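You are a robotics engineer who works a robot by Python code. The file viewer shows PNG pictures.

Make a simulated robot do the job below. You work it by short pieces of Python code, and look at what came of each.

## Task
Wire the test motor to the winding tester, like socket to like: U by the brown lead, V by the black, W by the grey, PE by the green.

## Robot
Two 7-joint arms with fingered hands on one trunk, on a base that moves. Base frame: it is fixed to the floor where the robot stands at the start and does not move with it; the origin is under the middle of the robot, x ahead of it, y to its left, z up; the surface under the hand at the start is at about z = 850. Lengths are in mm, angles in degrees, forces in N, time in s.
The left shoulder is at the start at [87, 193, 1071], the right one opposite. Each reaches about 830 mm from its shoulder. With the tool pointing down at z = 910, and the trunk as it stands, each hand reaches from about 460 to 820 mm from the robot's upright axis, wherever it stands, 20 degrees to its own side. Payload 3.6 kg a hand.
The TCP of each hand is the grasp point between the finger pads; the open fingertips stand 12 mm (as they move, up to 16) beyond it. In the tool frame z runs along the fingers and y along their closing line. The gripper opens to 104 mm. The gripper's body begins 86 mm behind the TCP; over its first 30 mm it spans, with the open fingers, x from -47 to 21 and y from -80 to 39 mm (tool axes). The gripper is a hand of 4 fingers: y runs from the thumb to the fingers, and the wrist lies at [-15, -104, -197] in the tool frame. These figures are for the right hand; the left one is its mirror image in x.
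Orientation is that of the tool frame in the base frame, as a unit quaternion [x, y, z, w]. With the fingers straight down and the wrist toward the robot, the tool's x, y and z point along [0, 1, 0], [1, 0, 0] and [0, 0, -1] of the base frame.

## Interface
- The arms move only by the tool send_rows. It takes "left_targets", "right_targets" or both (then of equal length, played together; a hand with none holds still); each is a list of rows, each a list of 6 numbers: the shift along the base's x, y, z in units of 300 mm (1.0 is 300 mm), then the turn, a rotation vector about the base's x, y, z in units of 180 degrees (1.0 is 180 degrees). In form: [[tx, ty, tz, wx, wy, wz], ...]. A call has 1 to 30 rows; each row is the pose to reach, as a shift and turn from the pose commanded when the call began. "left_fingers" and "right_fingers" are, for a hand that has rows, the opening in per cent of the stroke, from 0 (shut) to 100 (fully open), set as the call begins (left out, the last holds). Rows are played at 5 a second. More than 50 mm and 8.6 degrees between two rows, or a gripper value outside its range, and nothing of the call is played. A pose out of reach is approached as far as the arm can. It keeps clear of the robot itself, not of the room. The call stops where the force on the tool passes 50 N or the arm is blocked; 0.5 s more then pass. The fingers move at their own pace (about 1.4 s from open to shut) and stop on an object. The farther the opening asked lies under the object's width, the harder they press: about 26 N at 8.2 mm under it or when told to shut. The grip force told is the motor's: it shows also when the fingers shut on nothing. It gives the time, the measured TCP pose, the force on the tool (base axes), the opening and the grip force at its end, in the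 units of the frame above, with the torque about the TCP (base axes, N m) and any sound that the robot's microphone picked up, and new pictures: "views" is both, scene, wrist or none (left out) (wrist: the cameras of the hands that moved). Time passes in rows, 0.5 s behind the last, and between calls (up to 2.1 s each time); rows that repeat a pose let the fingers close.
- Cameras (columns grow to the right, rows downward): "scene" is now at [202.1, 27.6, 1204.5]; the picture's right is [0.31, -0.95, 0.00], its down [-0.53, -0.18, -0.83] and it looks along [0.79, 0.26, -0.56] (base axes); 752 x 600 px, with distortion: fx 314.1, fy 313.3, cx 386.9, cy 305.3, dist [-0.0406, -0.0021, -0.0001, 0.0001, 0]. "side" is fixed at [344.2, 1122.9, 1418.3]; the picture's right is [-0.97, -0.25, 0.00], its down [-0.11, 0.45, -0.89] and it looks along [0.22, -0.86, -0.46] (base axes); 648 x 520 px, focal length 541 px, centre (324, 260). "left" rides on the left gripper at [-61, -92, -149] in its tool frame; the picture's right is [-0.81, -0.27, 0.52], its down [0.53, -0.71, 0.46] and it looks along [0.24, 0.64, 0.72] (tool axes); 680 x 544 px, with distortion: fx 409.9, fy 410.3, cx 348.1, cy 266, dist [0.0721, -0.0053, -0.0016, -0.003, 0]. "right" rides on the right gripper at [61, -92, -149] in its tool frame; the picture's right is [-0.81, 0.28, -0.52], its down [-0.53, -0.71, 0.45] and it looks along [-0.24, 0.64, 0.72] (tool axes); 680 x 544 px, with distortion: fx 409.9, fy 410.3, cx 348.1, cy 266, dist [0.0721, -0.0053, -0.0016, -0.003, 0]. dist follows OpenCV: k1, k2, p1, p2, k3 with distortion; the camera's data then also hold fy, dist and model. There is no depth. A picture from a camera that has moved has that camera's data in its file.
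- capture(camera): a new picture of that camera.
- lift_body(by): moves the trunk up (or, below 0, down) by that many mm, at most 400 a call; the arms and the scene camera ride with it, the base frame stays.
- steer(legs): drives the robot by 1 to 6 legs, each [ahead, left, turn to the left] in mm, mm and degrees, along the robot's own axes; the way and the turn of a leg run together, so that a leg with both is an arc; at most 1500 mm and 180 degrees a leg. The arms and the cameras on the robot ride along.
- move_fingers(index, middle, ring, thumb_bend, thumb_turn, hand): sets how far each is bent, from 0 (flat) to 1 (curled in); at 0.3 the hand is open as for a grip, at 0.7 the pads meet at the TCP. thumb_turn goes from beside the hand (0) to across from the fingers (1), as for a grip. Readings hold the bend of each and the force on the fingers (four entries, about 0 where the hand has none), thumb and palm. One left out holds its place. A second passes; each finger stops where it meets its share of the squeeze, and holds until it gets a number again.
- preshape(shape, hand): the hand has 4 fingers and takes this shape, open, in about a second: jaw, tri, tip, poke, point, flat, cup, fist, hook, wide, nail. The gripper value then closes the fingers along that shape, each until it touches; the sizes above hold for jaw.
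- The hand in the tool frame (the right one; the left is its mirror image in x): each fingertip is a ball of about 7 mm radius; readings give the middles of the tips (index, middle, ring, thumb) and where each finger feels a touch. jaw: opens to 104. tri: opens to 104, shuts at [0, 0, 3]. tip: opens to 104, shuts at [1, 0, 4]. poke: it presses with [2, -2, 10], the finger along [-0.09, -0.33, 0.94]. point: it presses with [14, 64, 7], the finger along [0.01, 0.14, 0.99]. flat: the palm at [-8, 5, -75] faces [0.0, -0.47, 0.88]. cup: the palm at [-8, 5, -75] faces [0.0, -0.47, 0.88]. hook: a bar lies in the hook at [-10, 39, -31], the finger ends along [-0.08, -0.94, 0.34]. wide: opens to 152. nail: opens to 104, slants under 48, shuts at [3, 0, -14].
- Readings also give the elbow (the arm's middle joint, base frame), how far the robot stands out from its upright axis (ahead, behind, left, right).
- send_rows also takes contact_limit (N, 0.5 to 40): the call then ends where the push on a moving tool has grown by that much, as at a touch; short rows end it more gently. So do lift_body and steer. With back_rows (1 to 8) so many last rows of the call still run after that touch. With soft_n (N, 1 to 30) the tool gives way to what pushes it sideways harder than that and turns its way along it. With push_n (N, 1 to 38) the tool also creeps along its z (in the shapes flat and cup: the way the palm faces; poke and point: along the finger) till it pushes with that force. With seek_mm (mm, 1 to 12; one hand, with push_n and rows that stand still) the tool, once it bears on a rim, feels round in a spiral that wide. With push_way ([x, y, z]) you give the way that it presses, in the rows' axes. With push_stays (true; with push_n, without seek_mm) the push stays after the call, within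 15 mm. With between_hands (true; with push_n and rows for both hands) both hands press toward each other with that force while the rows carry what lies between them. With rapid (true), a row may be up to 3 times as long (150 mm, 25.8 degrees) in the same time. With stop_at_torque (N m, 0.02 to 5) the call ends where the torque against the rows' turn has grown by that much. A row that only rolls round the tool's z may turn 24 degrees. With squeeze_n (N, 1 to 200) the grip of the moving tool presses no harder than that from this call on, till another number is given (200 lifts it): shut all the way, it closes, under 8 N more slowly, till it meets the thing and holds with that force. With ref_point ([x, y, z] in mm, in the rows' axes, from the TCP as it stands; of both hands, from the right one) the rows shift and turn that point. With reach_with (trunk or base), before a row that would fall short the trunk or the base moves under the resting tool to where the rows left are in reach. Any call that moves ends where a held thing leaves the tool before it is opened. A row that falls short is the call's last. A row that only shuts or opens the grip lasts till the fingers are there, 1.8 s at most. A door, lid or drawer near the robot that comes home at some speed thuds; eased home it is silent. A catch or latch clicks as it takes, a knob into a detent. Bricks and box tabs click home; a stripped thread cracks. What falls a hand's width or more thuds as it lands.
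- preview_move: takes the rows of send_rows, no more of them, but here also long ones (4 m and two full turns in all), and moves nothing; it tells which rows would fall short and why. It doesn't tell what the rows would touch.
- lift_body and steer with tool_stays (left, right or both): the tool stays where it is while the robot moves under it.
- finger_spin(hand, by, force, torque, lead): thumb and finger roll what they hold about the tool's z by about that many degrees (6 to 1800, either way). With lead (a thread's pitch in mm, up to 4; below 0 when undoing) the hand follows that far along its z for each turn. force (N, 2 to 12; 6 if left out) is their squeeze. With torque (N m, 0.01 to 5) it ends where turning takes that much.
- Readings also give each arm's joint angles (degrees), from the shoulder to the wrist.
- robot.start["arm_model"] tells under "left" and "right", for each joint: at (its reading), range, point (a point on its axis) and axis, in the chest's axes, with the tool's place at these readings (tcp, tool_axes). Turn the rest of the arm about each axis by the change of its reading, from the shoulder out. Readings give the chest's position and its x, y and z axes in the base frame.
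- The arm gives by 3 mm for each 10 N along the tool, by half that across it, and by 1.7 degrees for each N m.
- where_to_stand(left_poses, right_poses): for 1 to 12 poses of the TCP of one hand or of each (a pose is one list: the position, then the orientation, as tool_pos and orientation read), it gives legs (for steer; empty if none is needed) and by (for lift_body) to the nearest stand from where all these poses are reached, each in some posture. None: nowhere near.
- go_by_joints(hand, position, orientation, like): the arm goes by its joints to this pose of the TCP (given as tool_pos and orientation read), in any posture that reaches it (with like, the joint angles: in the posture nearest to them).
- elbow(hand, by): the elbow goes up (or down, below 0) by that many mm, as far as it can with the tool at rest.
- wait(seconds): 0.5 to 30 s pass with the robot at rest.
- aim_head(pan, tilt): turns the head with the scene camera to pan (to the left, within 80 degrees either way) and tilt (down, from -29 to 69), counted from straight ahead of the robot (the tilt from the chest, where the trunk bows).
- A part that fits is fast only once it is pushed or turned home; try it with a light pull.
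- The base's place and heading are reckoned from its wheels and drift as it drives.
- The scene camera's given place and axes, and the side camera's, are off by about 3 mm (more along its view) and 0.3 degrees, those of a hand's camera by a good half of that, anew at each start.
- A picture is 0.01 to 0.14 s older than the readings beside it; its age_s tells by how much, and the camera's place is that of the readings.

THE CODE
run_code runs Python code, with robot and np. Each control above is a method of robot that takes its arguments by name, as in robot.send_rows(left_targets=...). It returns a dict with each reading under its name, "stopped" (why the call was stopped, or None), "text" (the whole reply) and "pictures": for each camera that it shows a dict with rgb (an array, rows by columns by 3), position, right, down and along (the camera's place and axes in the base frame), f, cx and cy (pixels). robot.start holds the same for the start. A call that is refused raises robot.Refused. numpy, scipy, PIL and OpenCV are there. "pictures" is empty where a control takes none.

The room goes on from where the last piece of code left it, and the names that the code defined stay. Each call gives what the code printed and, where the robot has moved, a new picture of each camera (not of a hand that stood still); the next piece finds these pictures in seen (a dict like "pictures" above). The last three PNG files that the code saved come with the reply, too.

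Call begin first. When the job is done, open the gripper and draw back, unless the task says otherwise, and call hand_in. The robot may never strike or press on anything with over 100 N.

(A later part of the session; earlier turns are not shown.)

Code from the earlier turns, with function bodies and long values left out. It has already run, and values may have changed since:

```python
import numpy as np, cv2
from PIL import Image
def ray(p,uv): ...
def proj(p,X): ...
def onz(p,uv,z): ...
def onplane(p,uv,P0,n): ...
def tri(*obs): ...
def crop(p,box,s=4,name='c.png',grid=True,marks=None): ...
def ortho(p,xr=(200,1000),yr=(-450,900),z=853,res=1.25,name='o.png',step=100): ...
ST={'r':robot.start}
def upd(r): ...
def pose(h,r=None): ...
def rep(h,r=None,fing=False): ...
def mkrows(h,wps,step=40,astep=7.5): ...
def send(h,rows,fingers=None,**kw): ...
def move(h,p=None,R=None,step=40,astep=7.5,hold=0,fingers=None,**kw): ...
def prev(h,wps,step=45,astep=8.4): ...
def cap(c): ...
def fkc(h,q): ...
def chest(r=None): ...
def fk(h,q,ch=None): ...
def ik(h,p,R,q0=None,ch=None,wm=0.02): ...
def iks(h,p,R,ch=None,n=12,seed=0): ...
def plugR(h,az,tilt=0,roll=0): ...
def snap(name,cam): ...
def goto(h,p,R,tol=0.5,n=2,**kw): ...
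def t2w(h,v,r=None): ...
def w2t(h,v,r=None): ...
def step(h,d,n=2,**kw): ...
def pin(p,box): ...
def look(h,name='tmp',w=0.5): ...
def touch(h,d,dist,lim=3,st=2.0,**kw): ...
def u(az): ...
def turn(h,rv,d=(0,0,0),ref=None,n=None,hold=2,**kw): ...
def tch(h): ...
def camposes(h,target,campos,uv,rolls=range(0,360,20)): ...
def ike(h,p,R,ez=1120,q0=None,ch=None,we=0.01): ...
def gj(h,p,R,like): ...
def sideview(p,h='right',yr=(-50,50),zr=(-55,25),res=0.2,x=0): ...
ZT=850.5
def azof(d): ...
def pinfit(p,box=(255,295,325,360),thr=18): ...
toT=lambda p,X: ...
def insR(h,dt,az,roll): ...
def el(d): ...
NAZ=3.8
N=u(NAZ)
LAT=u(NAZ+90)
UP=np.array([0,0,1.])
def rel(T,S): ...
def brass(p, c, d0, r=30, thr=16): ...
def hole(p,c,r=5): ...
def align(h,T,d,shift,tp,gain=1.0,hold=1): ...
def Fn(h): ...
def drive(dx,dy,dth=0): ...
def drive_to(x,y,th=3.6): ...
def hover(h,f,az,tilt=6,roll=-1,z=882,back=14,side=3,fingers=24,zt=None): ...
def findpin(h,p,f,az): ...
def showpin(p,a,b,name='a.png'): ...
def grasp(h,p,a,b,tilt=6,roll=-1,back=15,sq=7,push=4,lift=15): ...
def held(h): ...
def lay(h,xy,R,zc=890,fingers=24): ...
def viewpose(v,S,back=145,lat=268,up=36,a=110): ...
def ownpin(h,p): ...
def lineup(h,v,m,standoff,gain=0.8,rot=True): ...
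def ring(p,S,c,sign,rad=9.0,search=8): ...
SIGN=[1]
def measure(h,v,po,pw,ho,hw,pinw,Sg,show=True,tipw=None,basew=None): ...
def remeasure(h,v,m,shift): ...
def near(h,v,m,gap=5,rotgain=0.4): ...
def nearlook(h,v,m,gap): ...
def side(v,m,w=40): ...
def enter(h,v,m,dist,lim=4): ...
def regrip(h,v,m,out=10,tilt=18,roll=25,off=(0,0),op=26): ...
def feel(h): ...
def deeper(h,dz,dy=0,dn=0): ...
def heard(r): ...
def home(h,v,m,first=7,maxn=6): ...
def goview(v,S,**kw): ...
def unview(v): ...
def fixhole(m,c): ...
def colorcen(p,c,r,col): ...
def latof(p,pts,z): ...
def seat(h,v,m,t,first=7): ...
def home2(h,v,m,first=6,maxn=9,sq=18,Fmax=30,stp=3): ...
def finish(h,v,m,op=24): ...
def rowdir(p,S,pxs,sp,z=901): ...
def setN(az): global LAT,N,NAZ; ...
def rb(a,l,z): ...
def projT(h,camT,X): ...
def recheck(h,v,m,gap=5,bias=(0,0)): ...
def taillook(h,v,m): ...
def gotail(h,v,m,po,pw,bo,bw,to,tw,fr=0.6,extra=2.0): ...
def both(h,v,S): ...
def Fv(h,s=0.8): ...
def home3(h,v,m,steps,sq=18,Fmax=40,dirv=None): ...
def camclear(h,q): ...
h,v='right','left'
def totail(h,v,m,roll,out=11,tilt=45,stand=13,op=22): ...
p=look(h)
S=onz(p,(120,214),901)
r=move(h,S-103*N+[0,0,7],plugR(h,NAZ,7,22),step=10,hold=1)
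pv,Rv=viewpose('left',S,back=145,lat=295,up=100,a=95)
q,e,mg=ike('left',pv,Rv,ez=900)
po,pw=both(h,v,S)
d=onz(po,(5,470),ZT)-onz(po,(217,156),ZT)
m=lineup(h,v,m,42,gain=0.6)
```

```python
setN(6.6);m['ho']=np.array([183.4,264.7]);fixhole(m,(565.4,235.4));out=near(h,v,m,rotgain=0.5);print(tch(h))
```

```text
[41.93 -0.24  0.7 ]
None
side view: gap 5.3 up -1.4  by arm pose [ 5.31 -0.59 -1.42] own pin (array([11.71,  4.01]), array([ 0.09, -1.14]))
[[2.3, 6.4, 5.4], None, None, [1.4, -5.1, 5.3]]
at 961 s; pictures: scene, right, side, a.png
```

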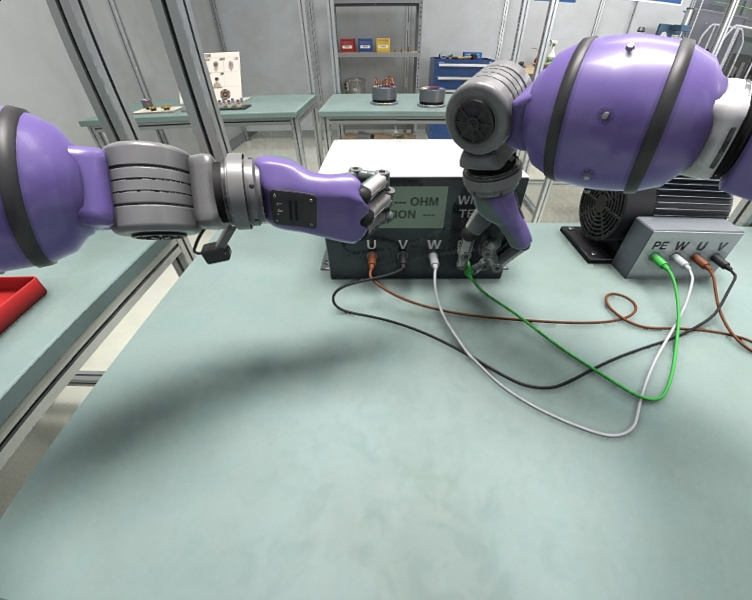

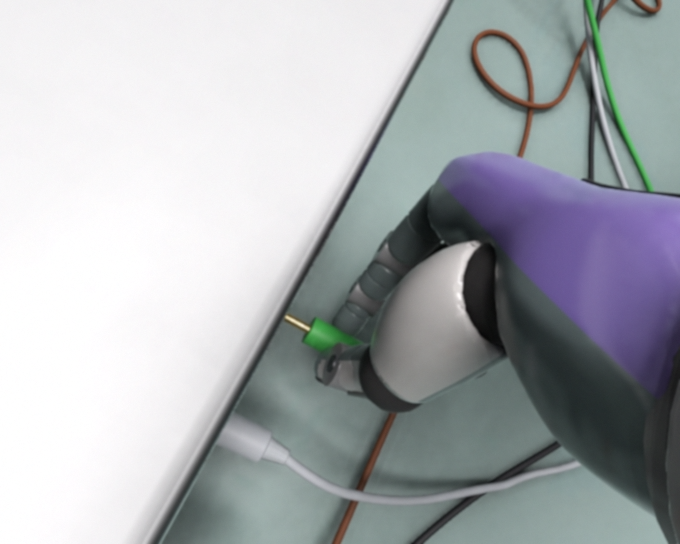

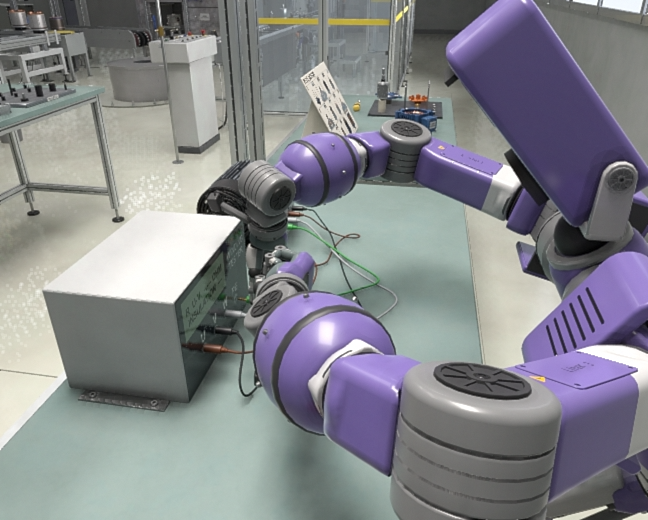

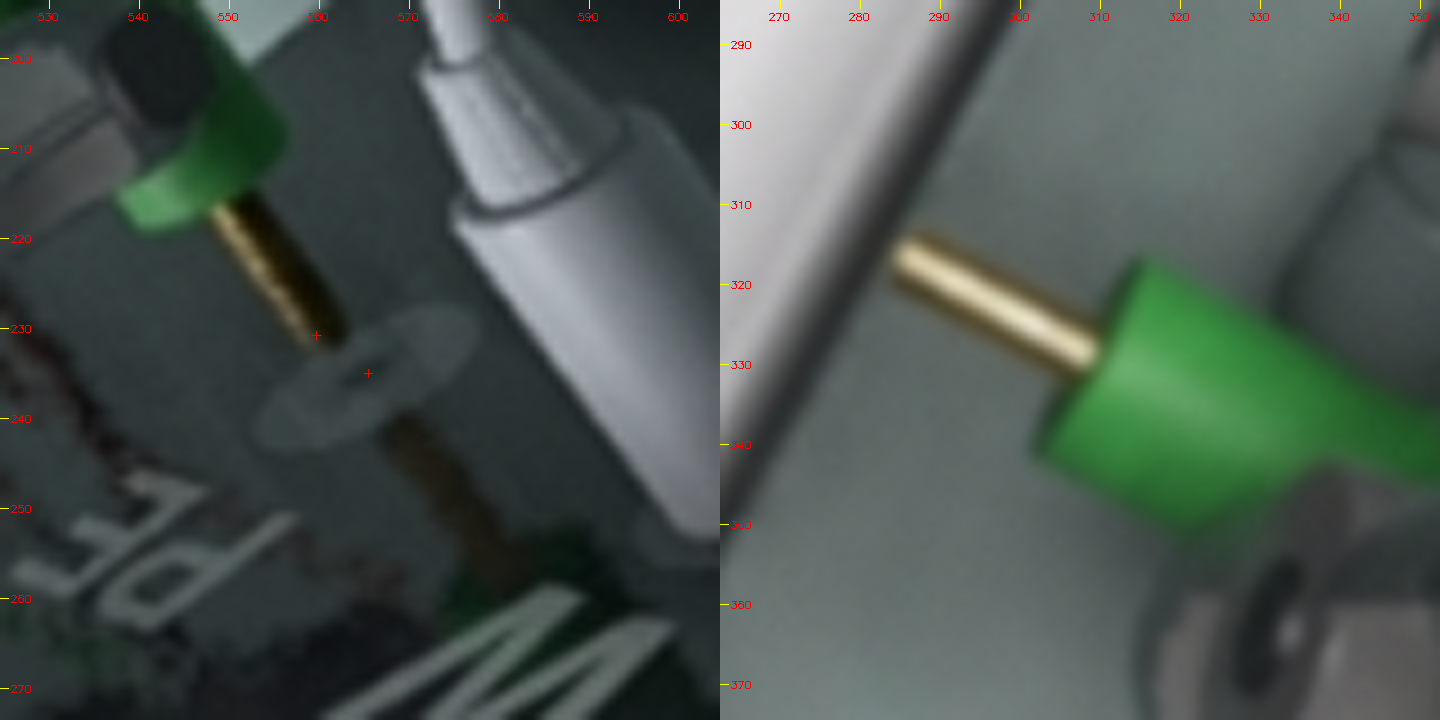

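```python
turn(h,[0,0,0],0.1*LAT-1.1*UP,n=1,hold=1)
im0=side(v,m);im=enter(h,v,m,12.5);Image.fromarray(np.hstack([im0,im])).save('a.png');print(Fv(h,0.5))
```

```text
right t 965.5 stop None pos [678.  379.8 905.6] F [-3.4, -1.2, -0.6] T [0.02, 0.0, 0.0] w 9.2 g 6.9 q [139.0, 26.0, -102.0, 79.0, -90.0, 95.0, -37.0]
None [10.36  0.81  0.8 ] [5.7, 0.0, 0.1, 0.0, 5.6, 0.1] [[1.1, 8.2, 4.1], None, None, [1.2, -4.5, 4.7]]
[-2.74 -0.33 -0.41]
at 966 s; pictures: scene, right, side, a.png
```

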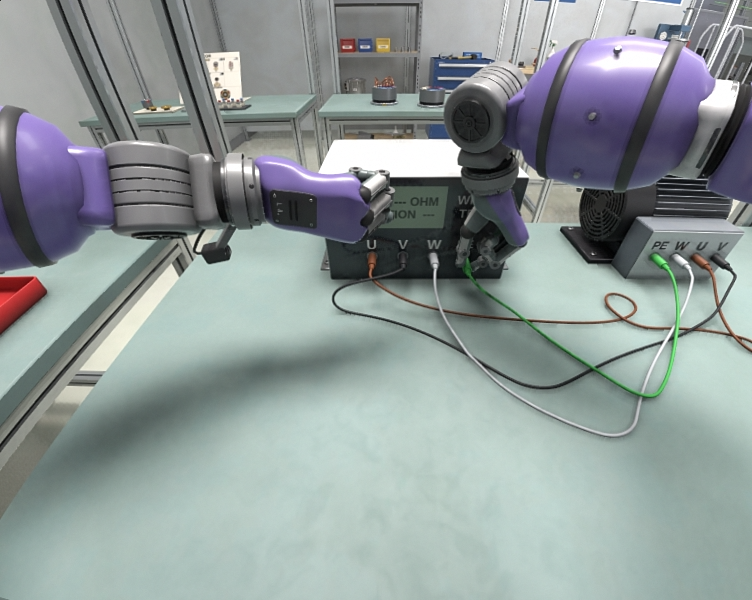

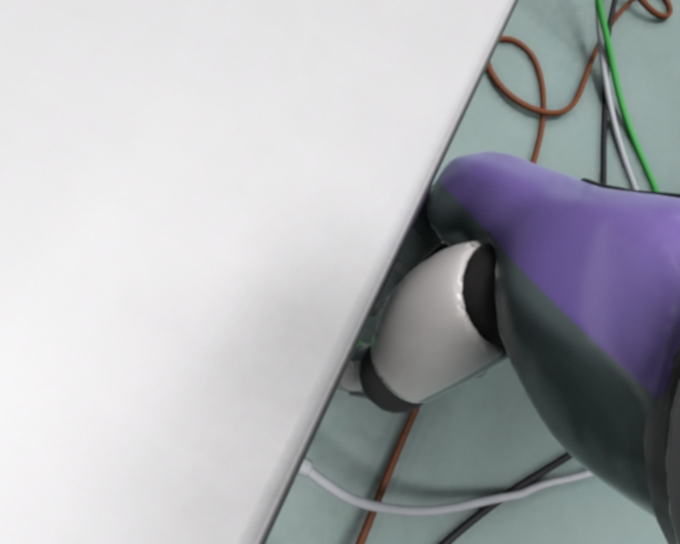

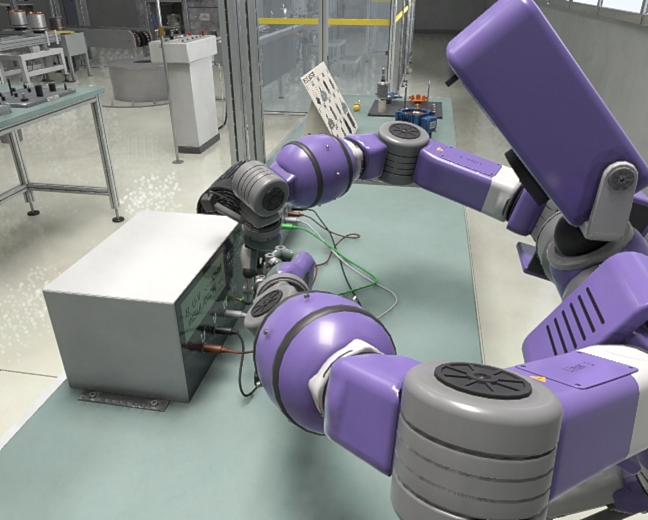

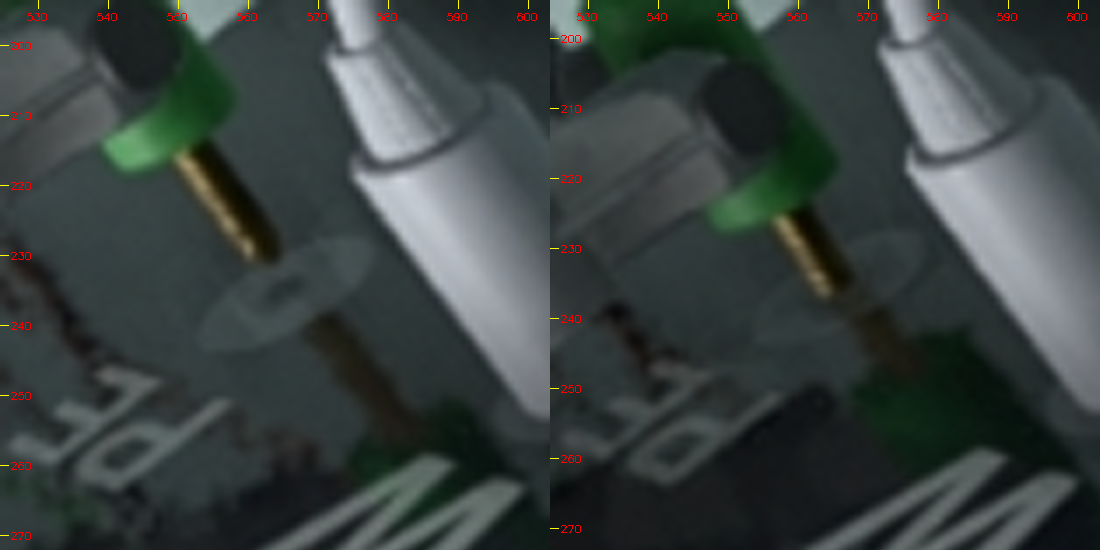

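```python
im=enter(h,v,m,1.4,lim=3.5);Image.fromarray(im).save('b.png');F=Fv(h,0.5);print(F,tch(h))
po,pw=totail(h,v,m,18,out=10.5,op=21)
```

```text
right t 967.1 stop None pos [678.1 379.6 904.6] F [-3.4, -1.3, 0.7] T [-0.02, 0.03, -0.01] w 9.2 g 6.8 q [139.0, 26.0, -102.0, 79.0, -90.0, 95.0, -38.0]
None [ 0.08 -0.21 -1.  ] [5.8, 0.1, 0.0, 0.0, 5.6, 0.1] [[0.2, 7.6, 5.1], None, None, [0.8, -4.9, 5.6]]
[-3.9  -0.37  0.34] [[0.6, 7.2, 4.2], None, None, [1.5, -5.2, 5.4]]
[0.0, 0.1, 0.1, 0.1, 0.1, 0.1] [-0.3, -0.7, -0.5]
None
right t 973.2 stop None pos [651.2 373.  908.1] F [-0.6, 0.1, -0.4] T [-0.01, 0.01, 0.03] w 21.0 g 0.0 q [142.0, 32.0, -109.0, 115.0, -120.0, 95.0, 15.0]
own [[247.0, 341.7], [318.7, 351.6], [338.6, 354.3]] view [[566.4, 236.7], [536.0, 195.5], [528.0, 184.6]] pinch [343.03 346.94] [516.07 186.62]
at 974 s; pictures: scene, right, side, b.png, a.png
```

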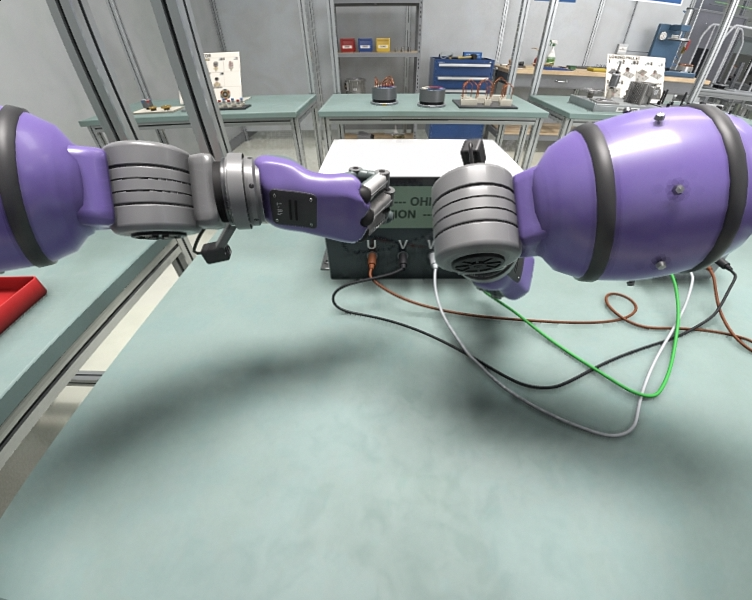

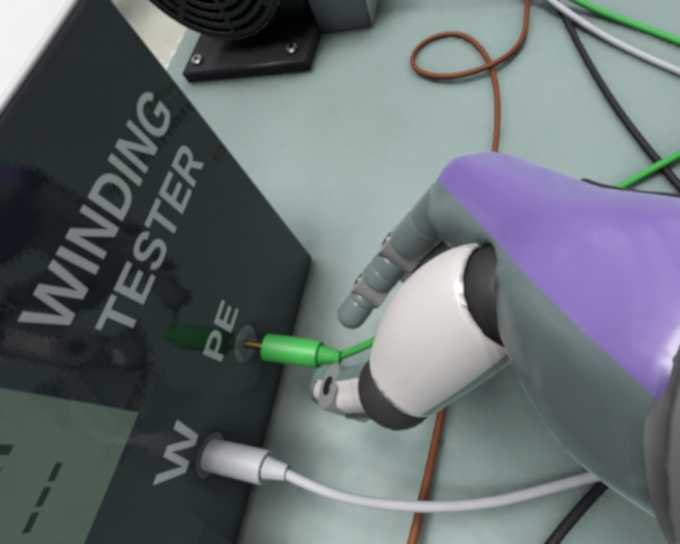

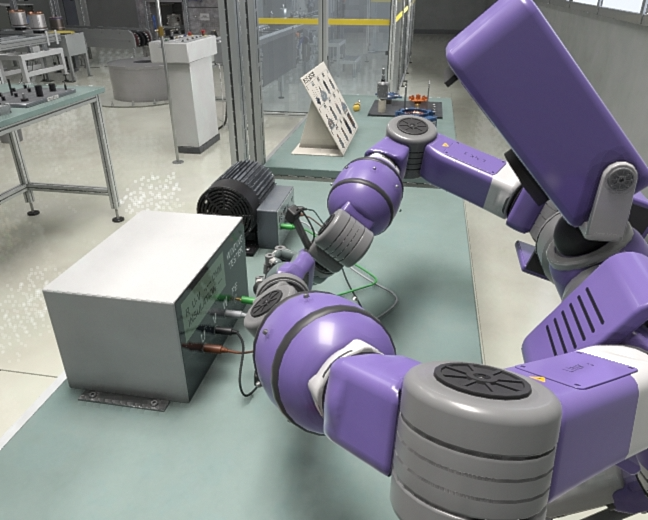

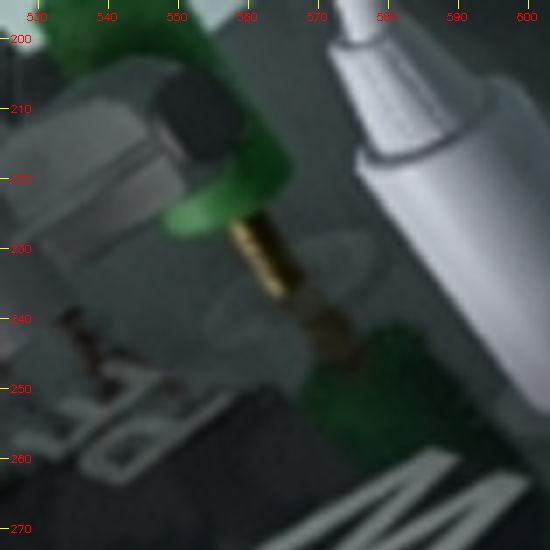

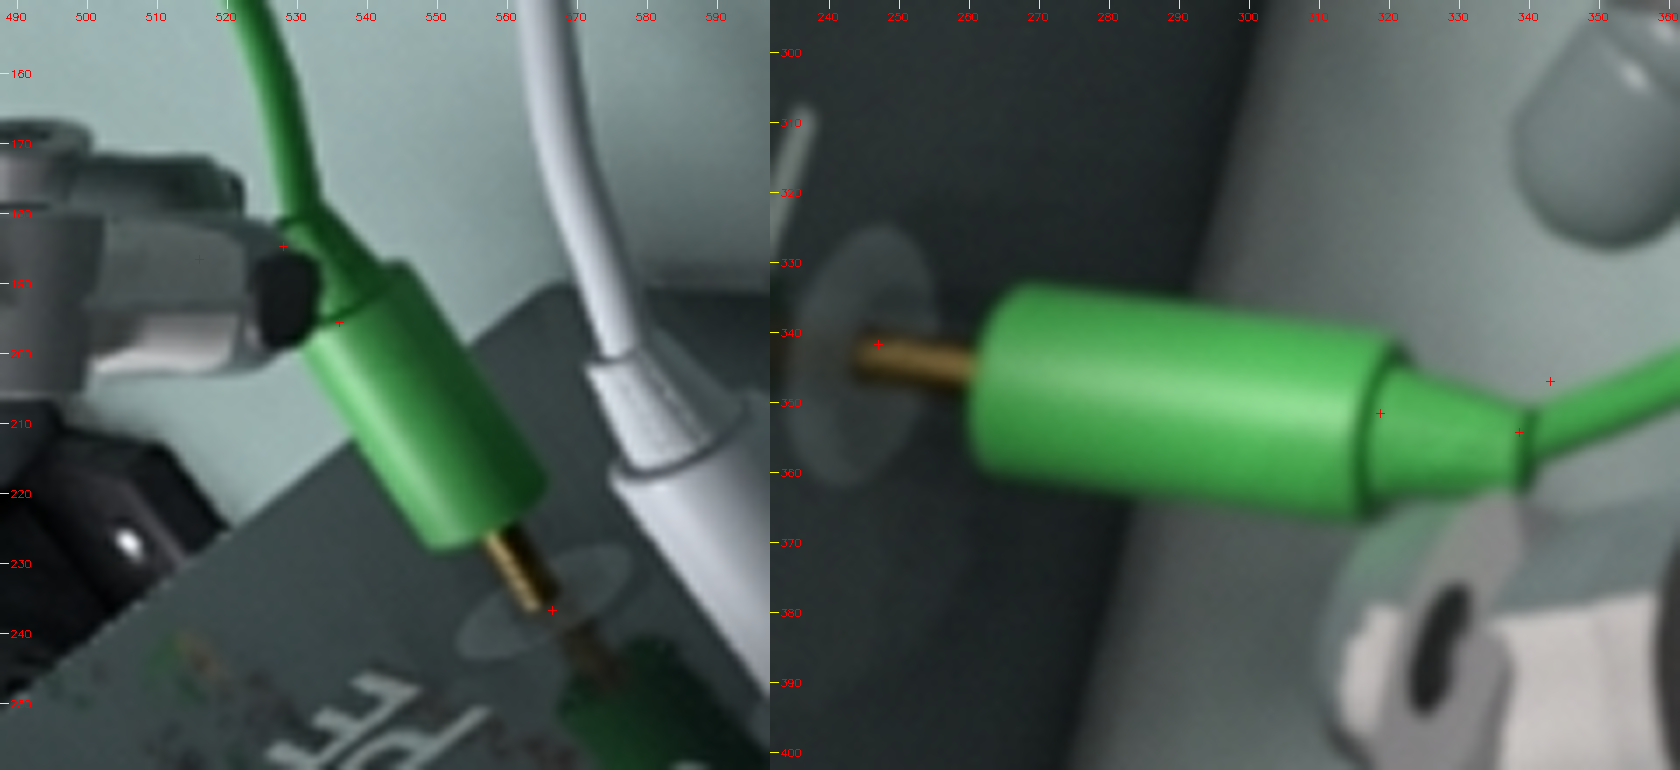

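```python
G2=gotail(h,v,m,po,pw,(319,354),(537.5,192),(340,357),(530,180),fr=0.62,extra=1.5)
```

```text
[-39.7    0.63  -1.68] 0.9086921736008704 [-50.03   0.48  -2.43] 0.9069455468282424
[-1.68 -0.34 12.63]
right t 975.5 stop None pos [657.5 377.8 900. ] F [0.1, 0.3, -0.2] T [0.01, -0.03, 0.04] w 21.0 g 0.0 q [140.0, 31.0, -110.0, 113.0, -121.0, 94.0, 15.0]
own [[254.0, 330.9], [329.0, 340.2], [349.8, 342.9]] view [[566.4, 236.7], [536.0, 195.5], [528.1, 184.6]] pinch [343.03 346.94] [533.44 186.93]
tail target own [344.83 344.6 ] view [533.3  185.75] in tool [-0.49  0.55  3.46]
at 976 s; pictures: scene, right, side, a.png
```

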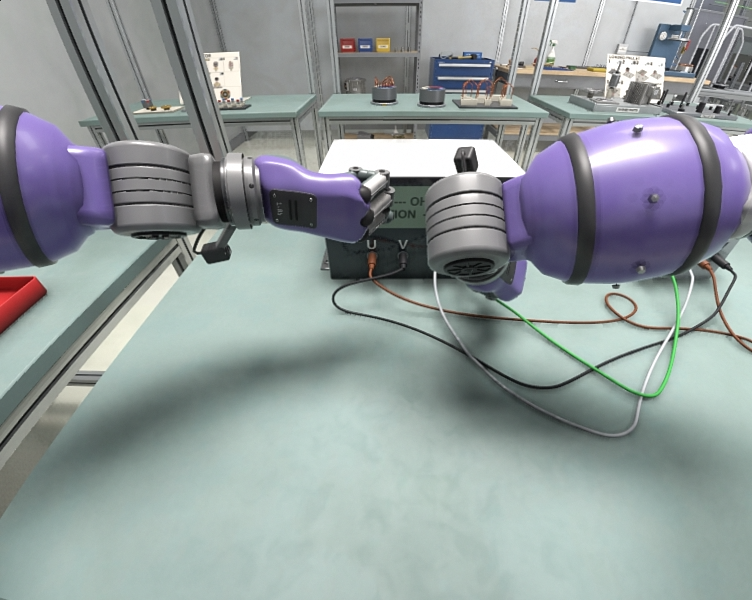

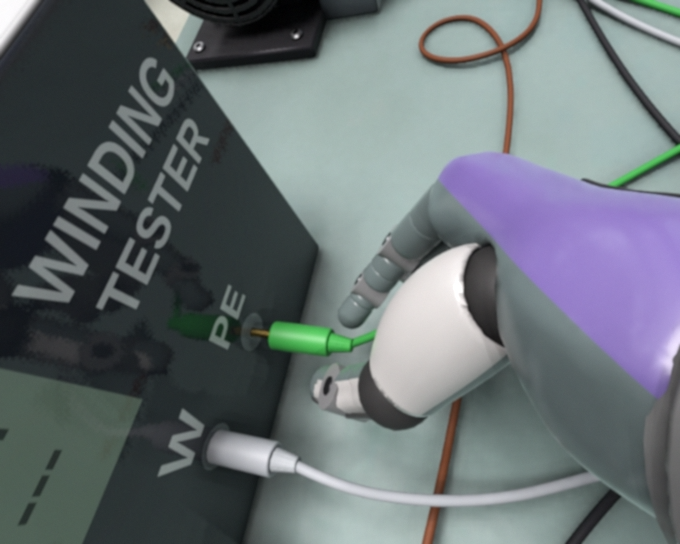

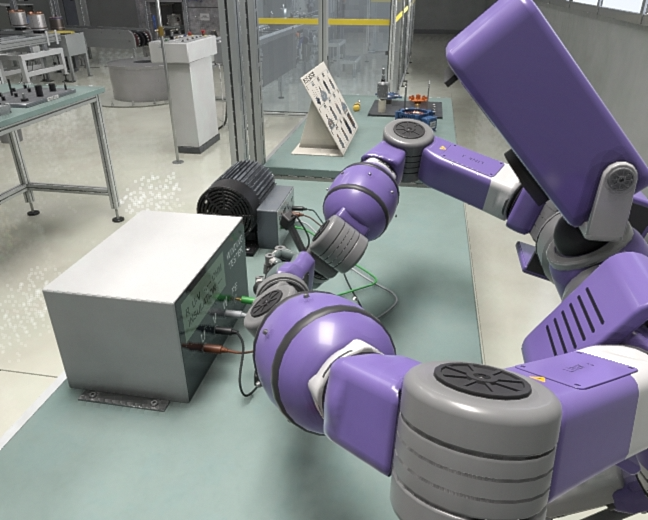

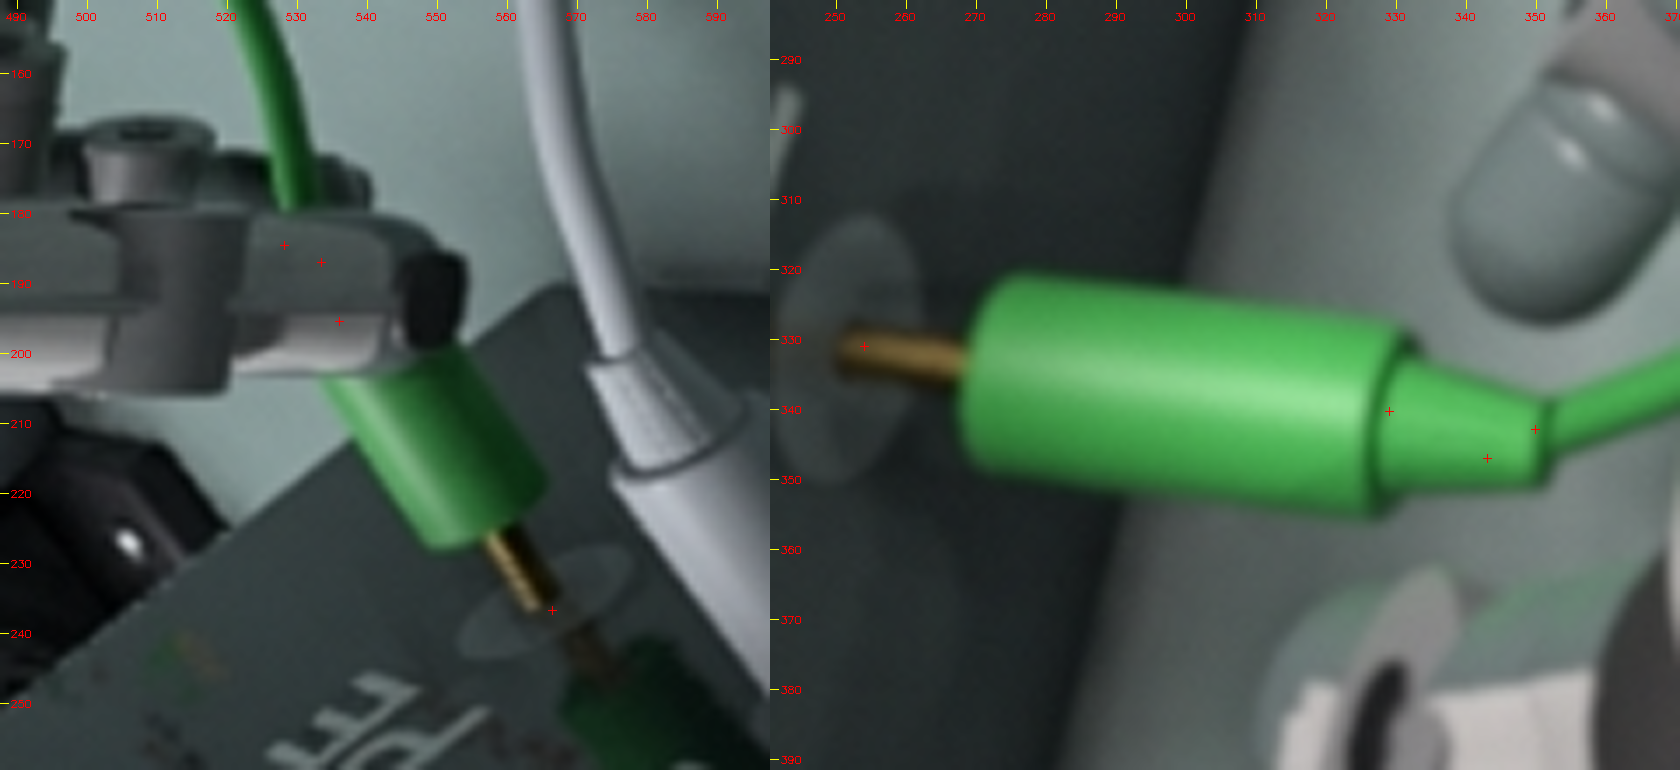

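```python
t=feel(h);print(Fv(h));po,pw=taillook(h,v,m)
```

```text
right t 980.8 stop None pos [657.4 377.5 900.2] F [0.1, -0.7, -0.3] T [0.0, 0.01, -0.03] w 0.3 g 3.0 q [140.0, 31.0, -110.0, 113.0, -121.0, 94.0, 15.0]
touch [[2.1999999999999997, 3.9, 6.1000000000000005], [0.06666666666666667, -3.8333333333333335, 4.133333333333334]] [0.8, 7.8, 4.5] [0.5, -10.4, 2.7] [4.5, 0.0, 0.0, 0.0, 3.9, 0.0]
[-0.69 -0.52  0.05]
own [[254.1, 331.5], [329.0, 340.7], [349.8, 343.3]] view [[566.5, 236.7], [536.1, 195.5], [528.1, 184.6]] pinch [343.03 346.94] [533.18 187.06]
at 982 s; pictures: scene, right, side, a.png
```

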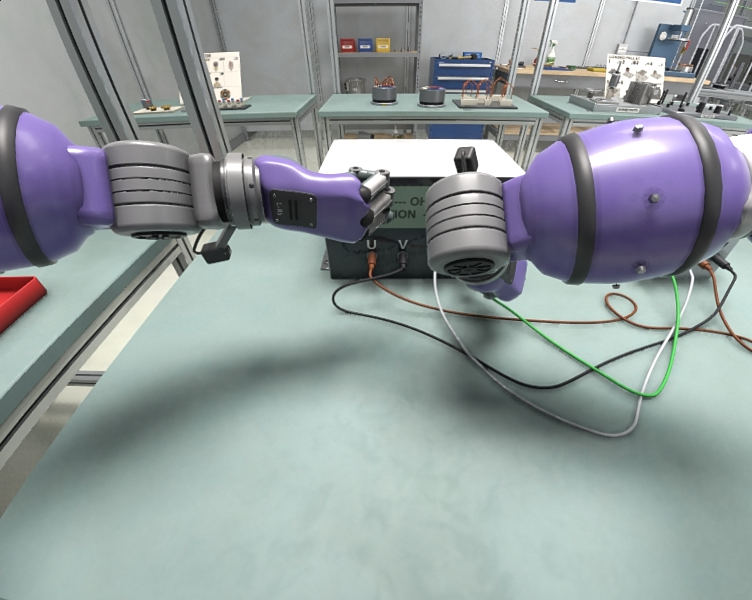

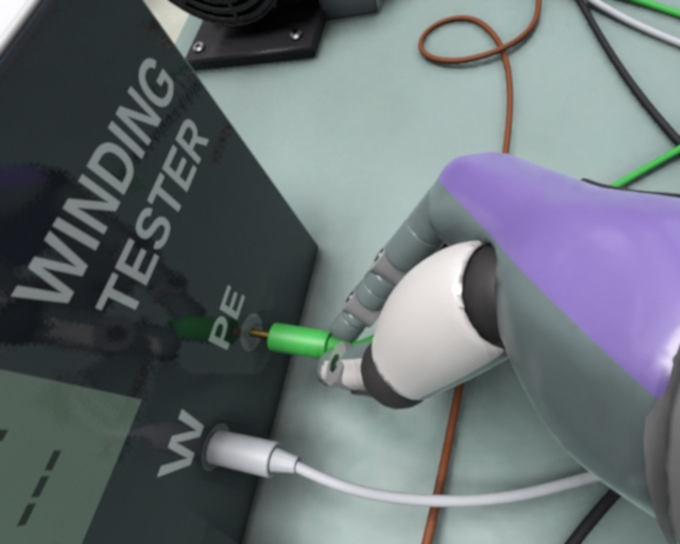

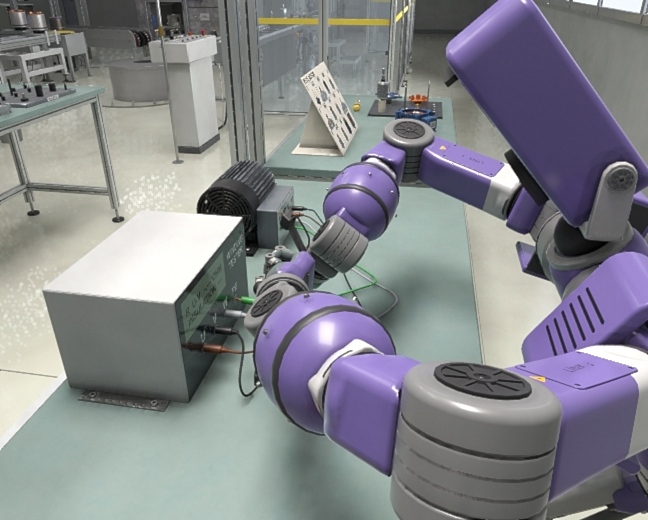

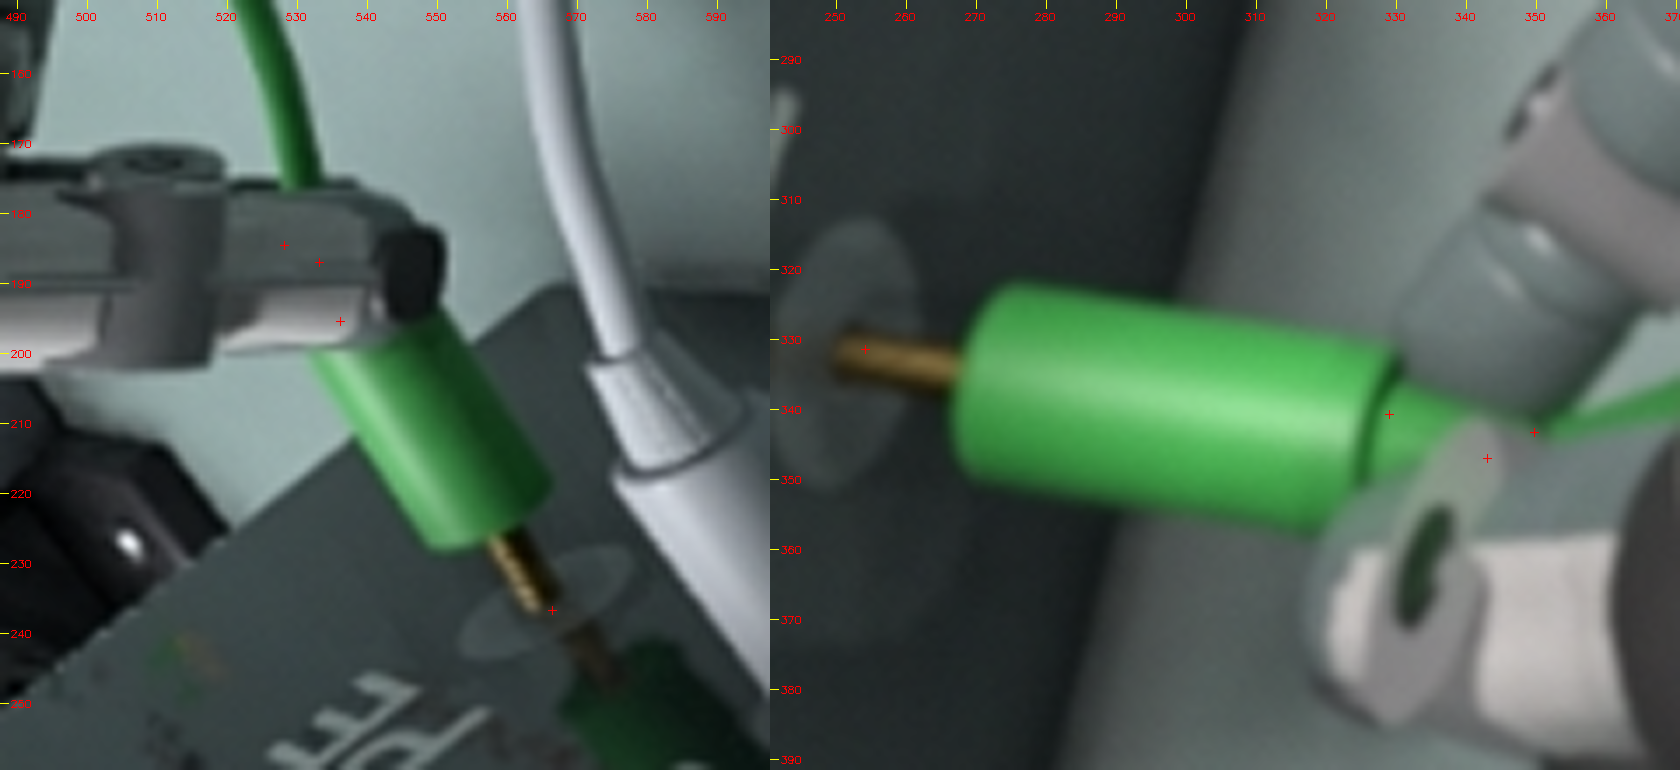

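```python
turn(h,[0,0,0],-0.8*LAT+1.2*UP+0.8*N,n=1,hold=1)
sn=home3(h,v,m,[6,3,3,2.5,2.5,2,2,2],sq=17,Fmax=24,dirv=N+0.05*LAT+0.02*UP);print(sn,ST['r']['right_finger forces'])
```

```text
[[2.2, 3.0, 5.3], None, None, [0.7, -4.0, 4.0]] [-2.47 -1.01  0.26]
None [ 4.45  1.9  -0.2 ] F [-7.98 -1.58 -0.11] g 17.0 [[1.2, 3.9, 6.2], [-0.7, -3.5, 3.9]] []
None [5.19 0.51 0.3 ] F [-11.45  -2.21   1.16] g 17.1 [[1.1, 3.8, 6.0], [-1.2, -4.3, 3.3]] []
None [7.5  1.35 1.6 ] F [-16.6   -2.48   1.65] g 17.4 [[2.6, 4.2, 7.1], [-1.1, -3.8, 4.3]] []
None [7.77 1.01 0.6 ] F [-19.42  -2.75   1.84] g 17.5 [[2.2, 4.5, 7.2], [-2.0, -4.3, 3.0]] []
None [10.05  1.56  1.1 ] F [-21.79  -3.78   3.7 ] g 17.1 [[1.9, 5.1, 7.5], [-2.1, -3.8, 3.9]] []
None [12.73  1.25  0.8 ] F [-17.96  -3.9    3.38] g 17.4 [[2.5, 4.0, 7.6], [-1.8, -4.1, 3.3]] ['heard: snap']
True [26.5, 0.0, 0.0, 0.0, 17.7, 0.1]
at 995 s; pictures: scene, right, side, b.png
```

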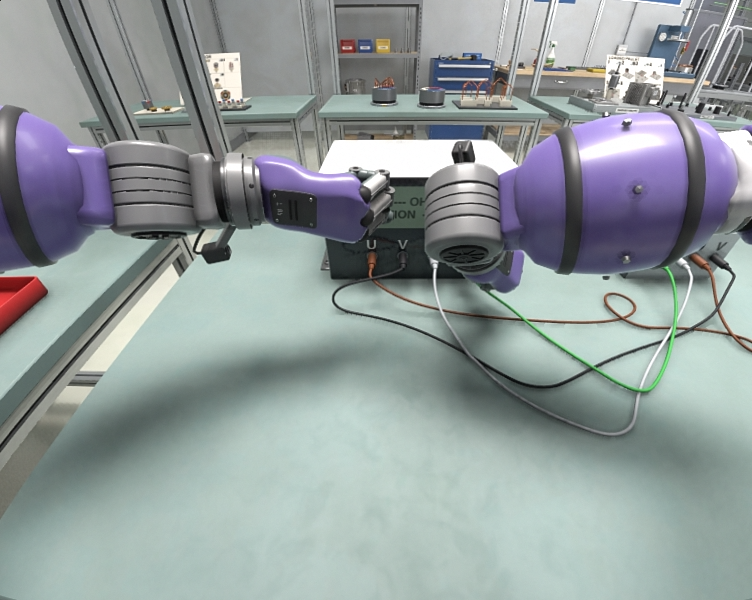

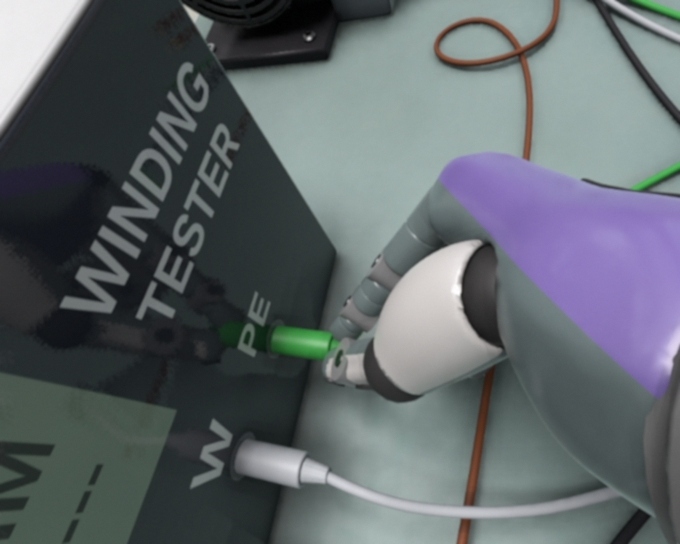

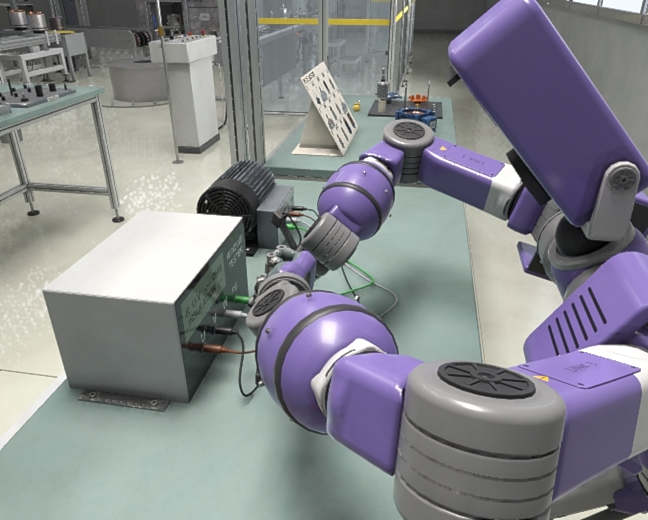

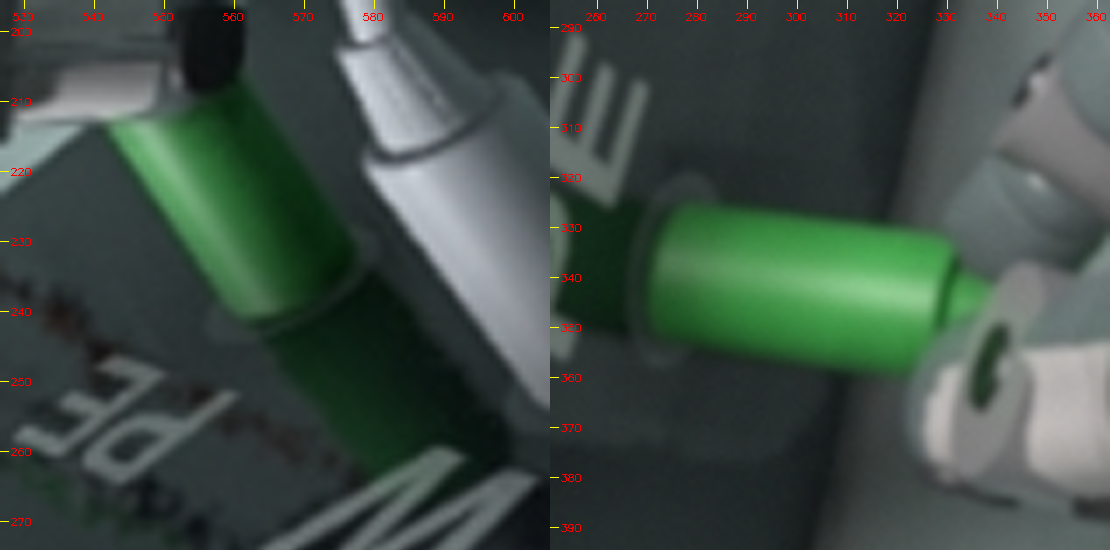

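```python
turn(h,[0,0,0],-1.2*LAT+0.6*UP-3*N,n=2,hold=0)
finish(h,v,m,op=22)
```

```text
pull 3.3 []
right t 1002.7 stop None pos [649.6 368.6 965.9] F [0.2, -0.3, 0.3] T [0.01, 0.0, 0.02] w 23.8 g 0.1 q [146.0, 34.0, -105.0, 115.0, -115.0, 98.0, 10.0]
at 1003 s; pictures: scene, right, side, a.png
```

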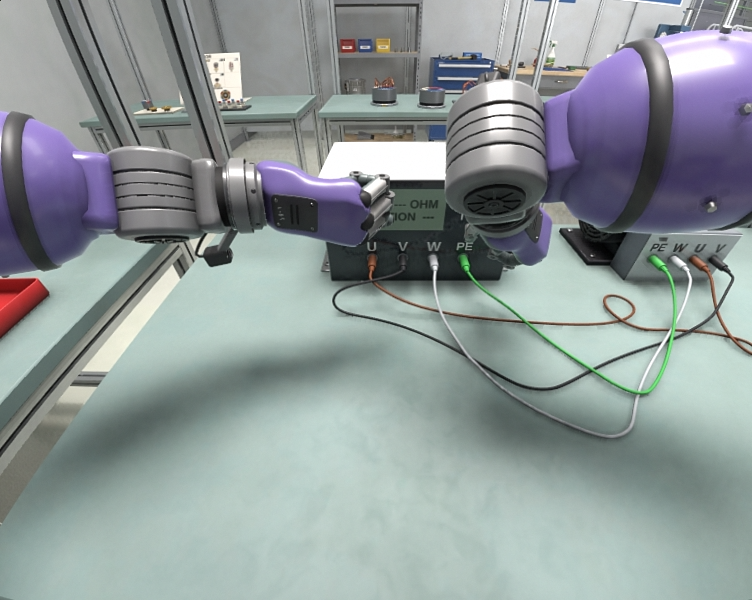

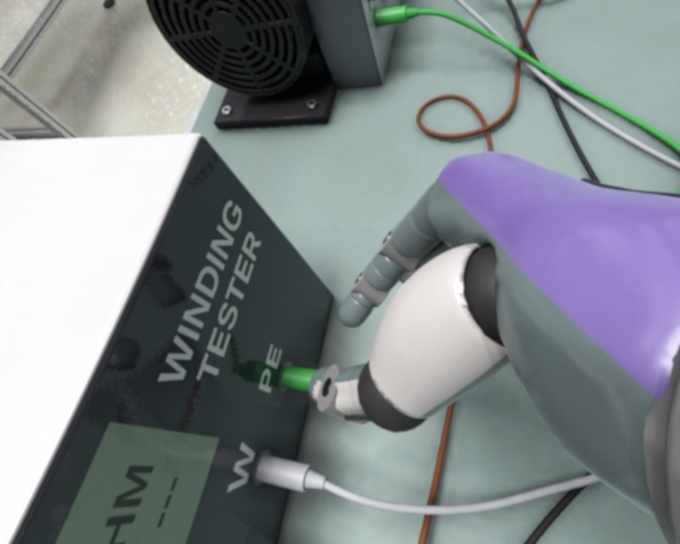

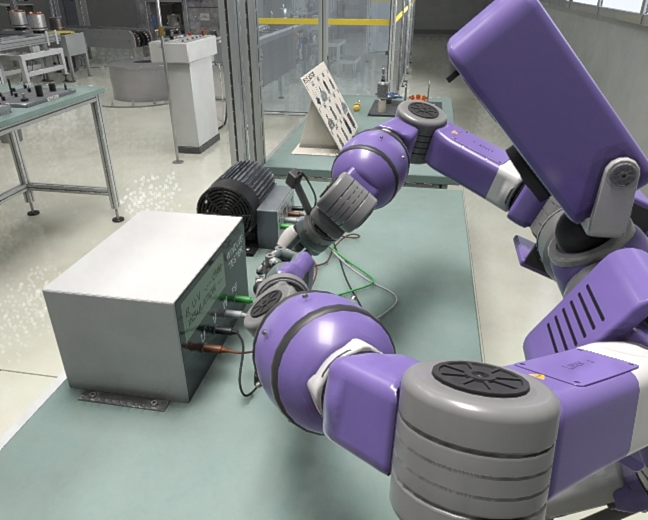

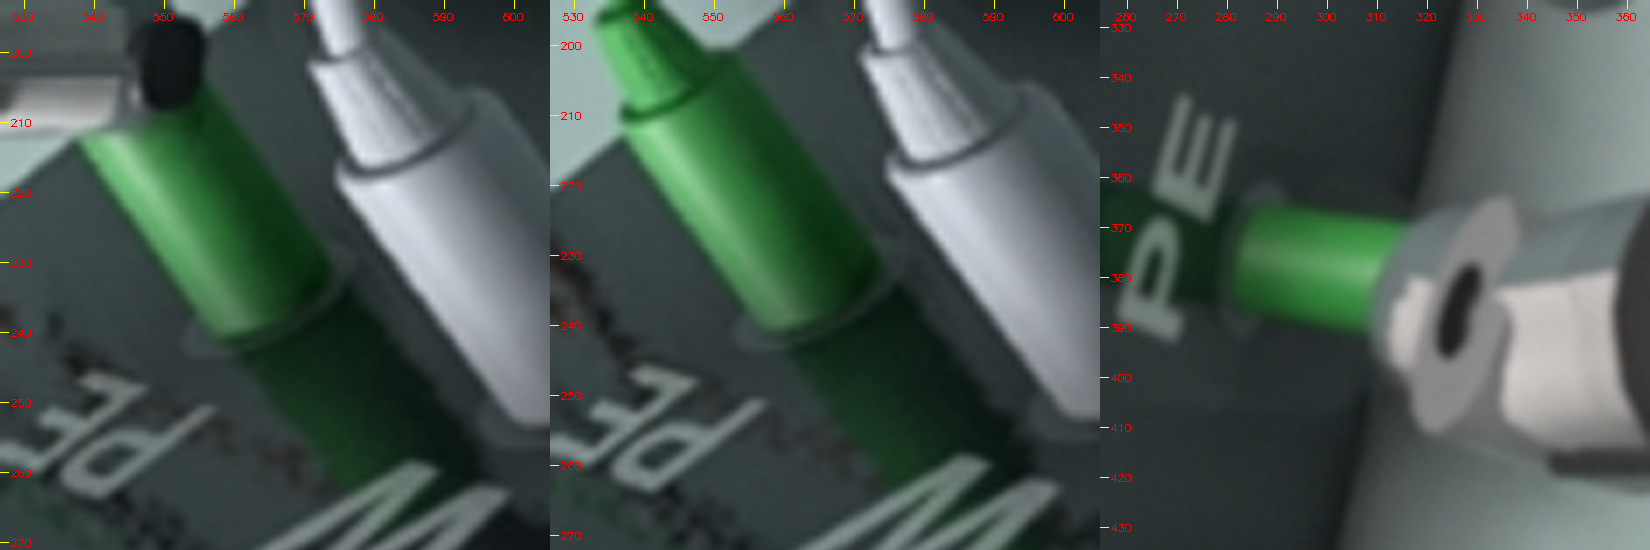

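```python
unview('left')
r=move('left',pose('left')[0]-30*N+60*LAT,None)
St=m['S']
r=move(h,St-85*N+95*LAT+95*UP,plugR(h,NAZ,35,20),step=25,hold=1);rep(h)
p1=look(h);c=proj(p1,[St+k*50*LAT-15*N for k in range(4)]);print(c)
A=crop(p1,(c[:,0].min()-60,c[:,1].min()-35,c[:,0].max()+60,c[:,1].max()+35),3,None,grid=False)
r=move(h,St-85*N-20*LAT+120*UP,None,step=30)
r=drive_to(90,60,6.4)
Sm=St-347*LAT
r=move(h,Sm-85*N-45*LAT+95*UP,None,step=25,hold=1);rep(h)
p2=look(h);c=proj(p2,[Sm-k*38*LAT-15*N for k in range(4)]);print(c)
B=crop(p2,(c[:,0].min()-60,c[:,1].min()-35,c[:,0].max()+60,c[:,1].max()+35),3.6,None,grid=False)
Image.fromarray(A).save('a.png');Image.fromarray(B).save('b.png')
```

```text
left t 1005.5 stop None pos [ 510.7  640.2 1173.3] F [1.1, -0.1, -1.2] T [0.03, -0.04, -0.03] w 0.3 g 0.1 q [36.0, 114.0, 12.0, 118.0, 18.0, 44.0, -0.0]
[114.0, 917.3, 1199.9]
right t 1007.8 stop None pos [611.5 470.  993.2] F [0.6, 0.1, -0.1] T [0.0, 0.02, 0.03] w 23.8 g 0.1 q [149.0, 18.0, -98.0, 103.0, -98.0, 102.0, 8.0]
[[309.2  228.72]
 [290.31 288.82]
 [268.64 356.86]
 [243.23 435.55]]
drive None [95.5, 57.2, 6.9]
right t 1014.4 stop None pos [667.  -14.6 993.9] F [0.1, -0.1, -0.4] T [0.01, 0.03, -0.01] w 23.8 g 0.0 q [149.0, 39.0, -98.0, 115.0, -103.0, 101.0, -1.0]
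[[247.3  419.08]
 [266.85 360.55]
 [284.18 308.12]
 [299.74 260.57]]
at 1015 s; pictures: scene, right, left, side, a.png, b.png
```

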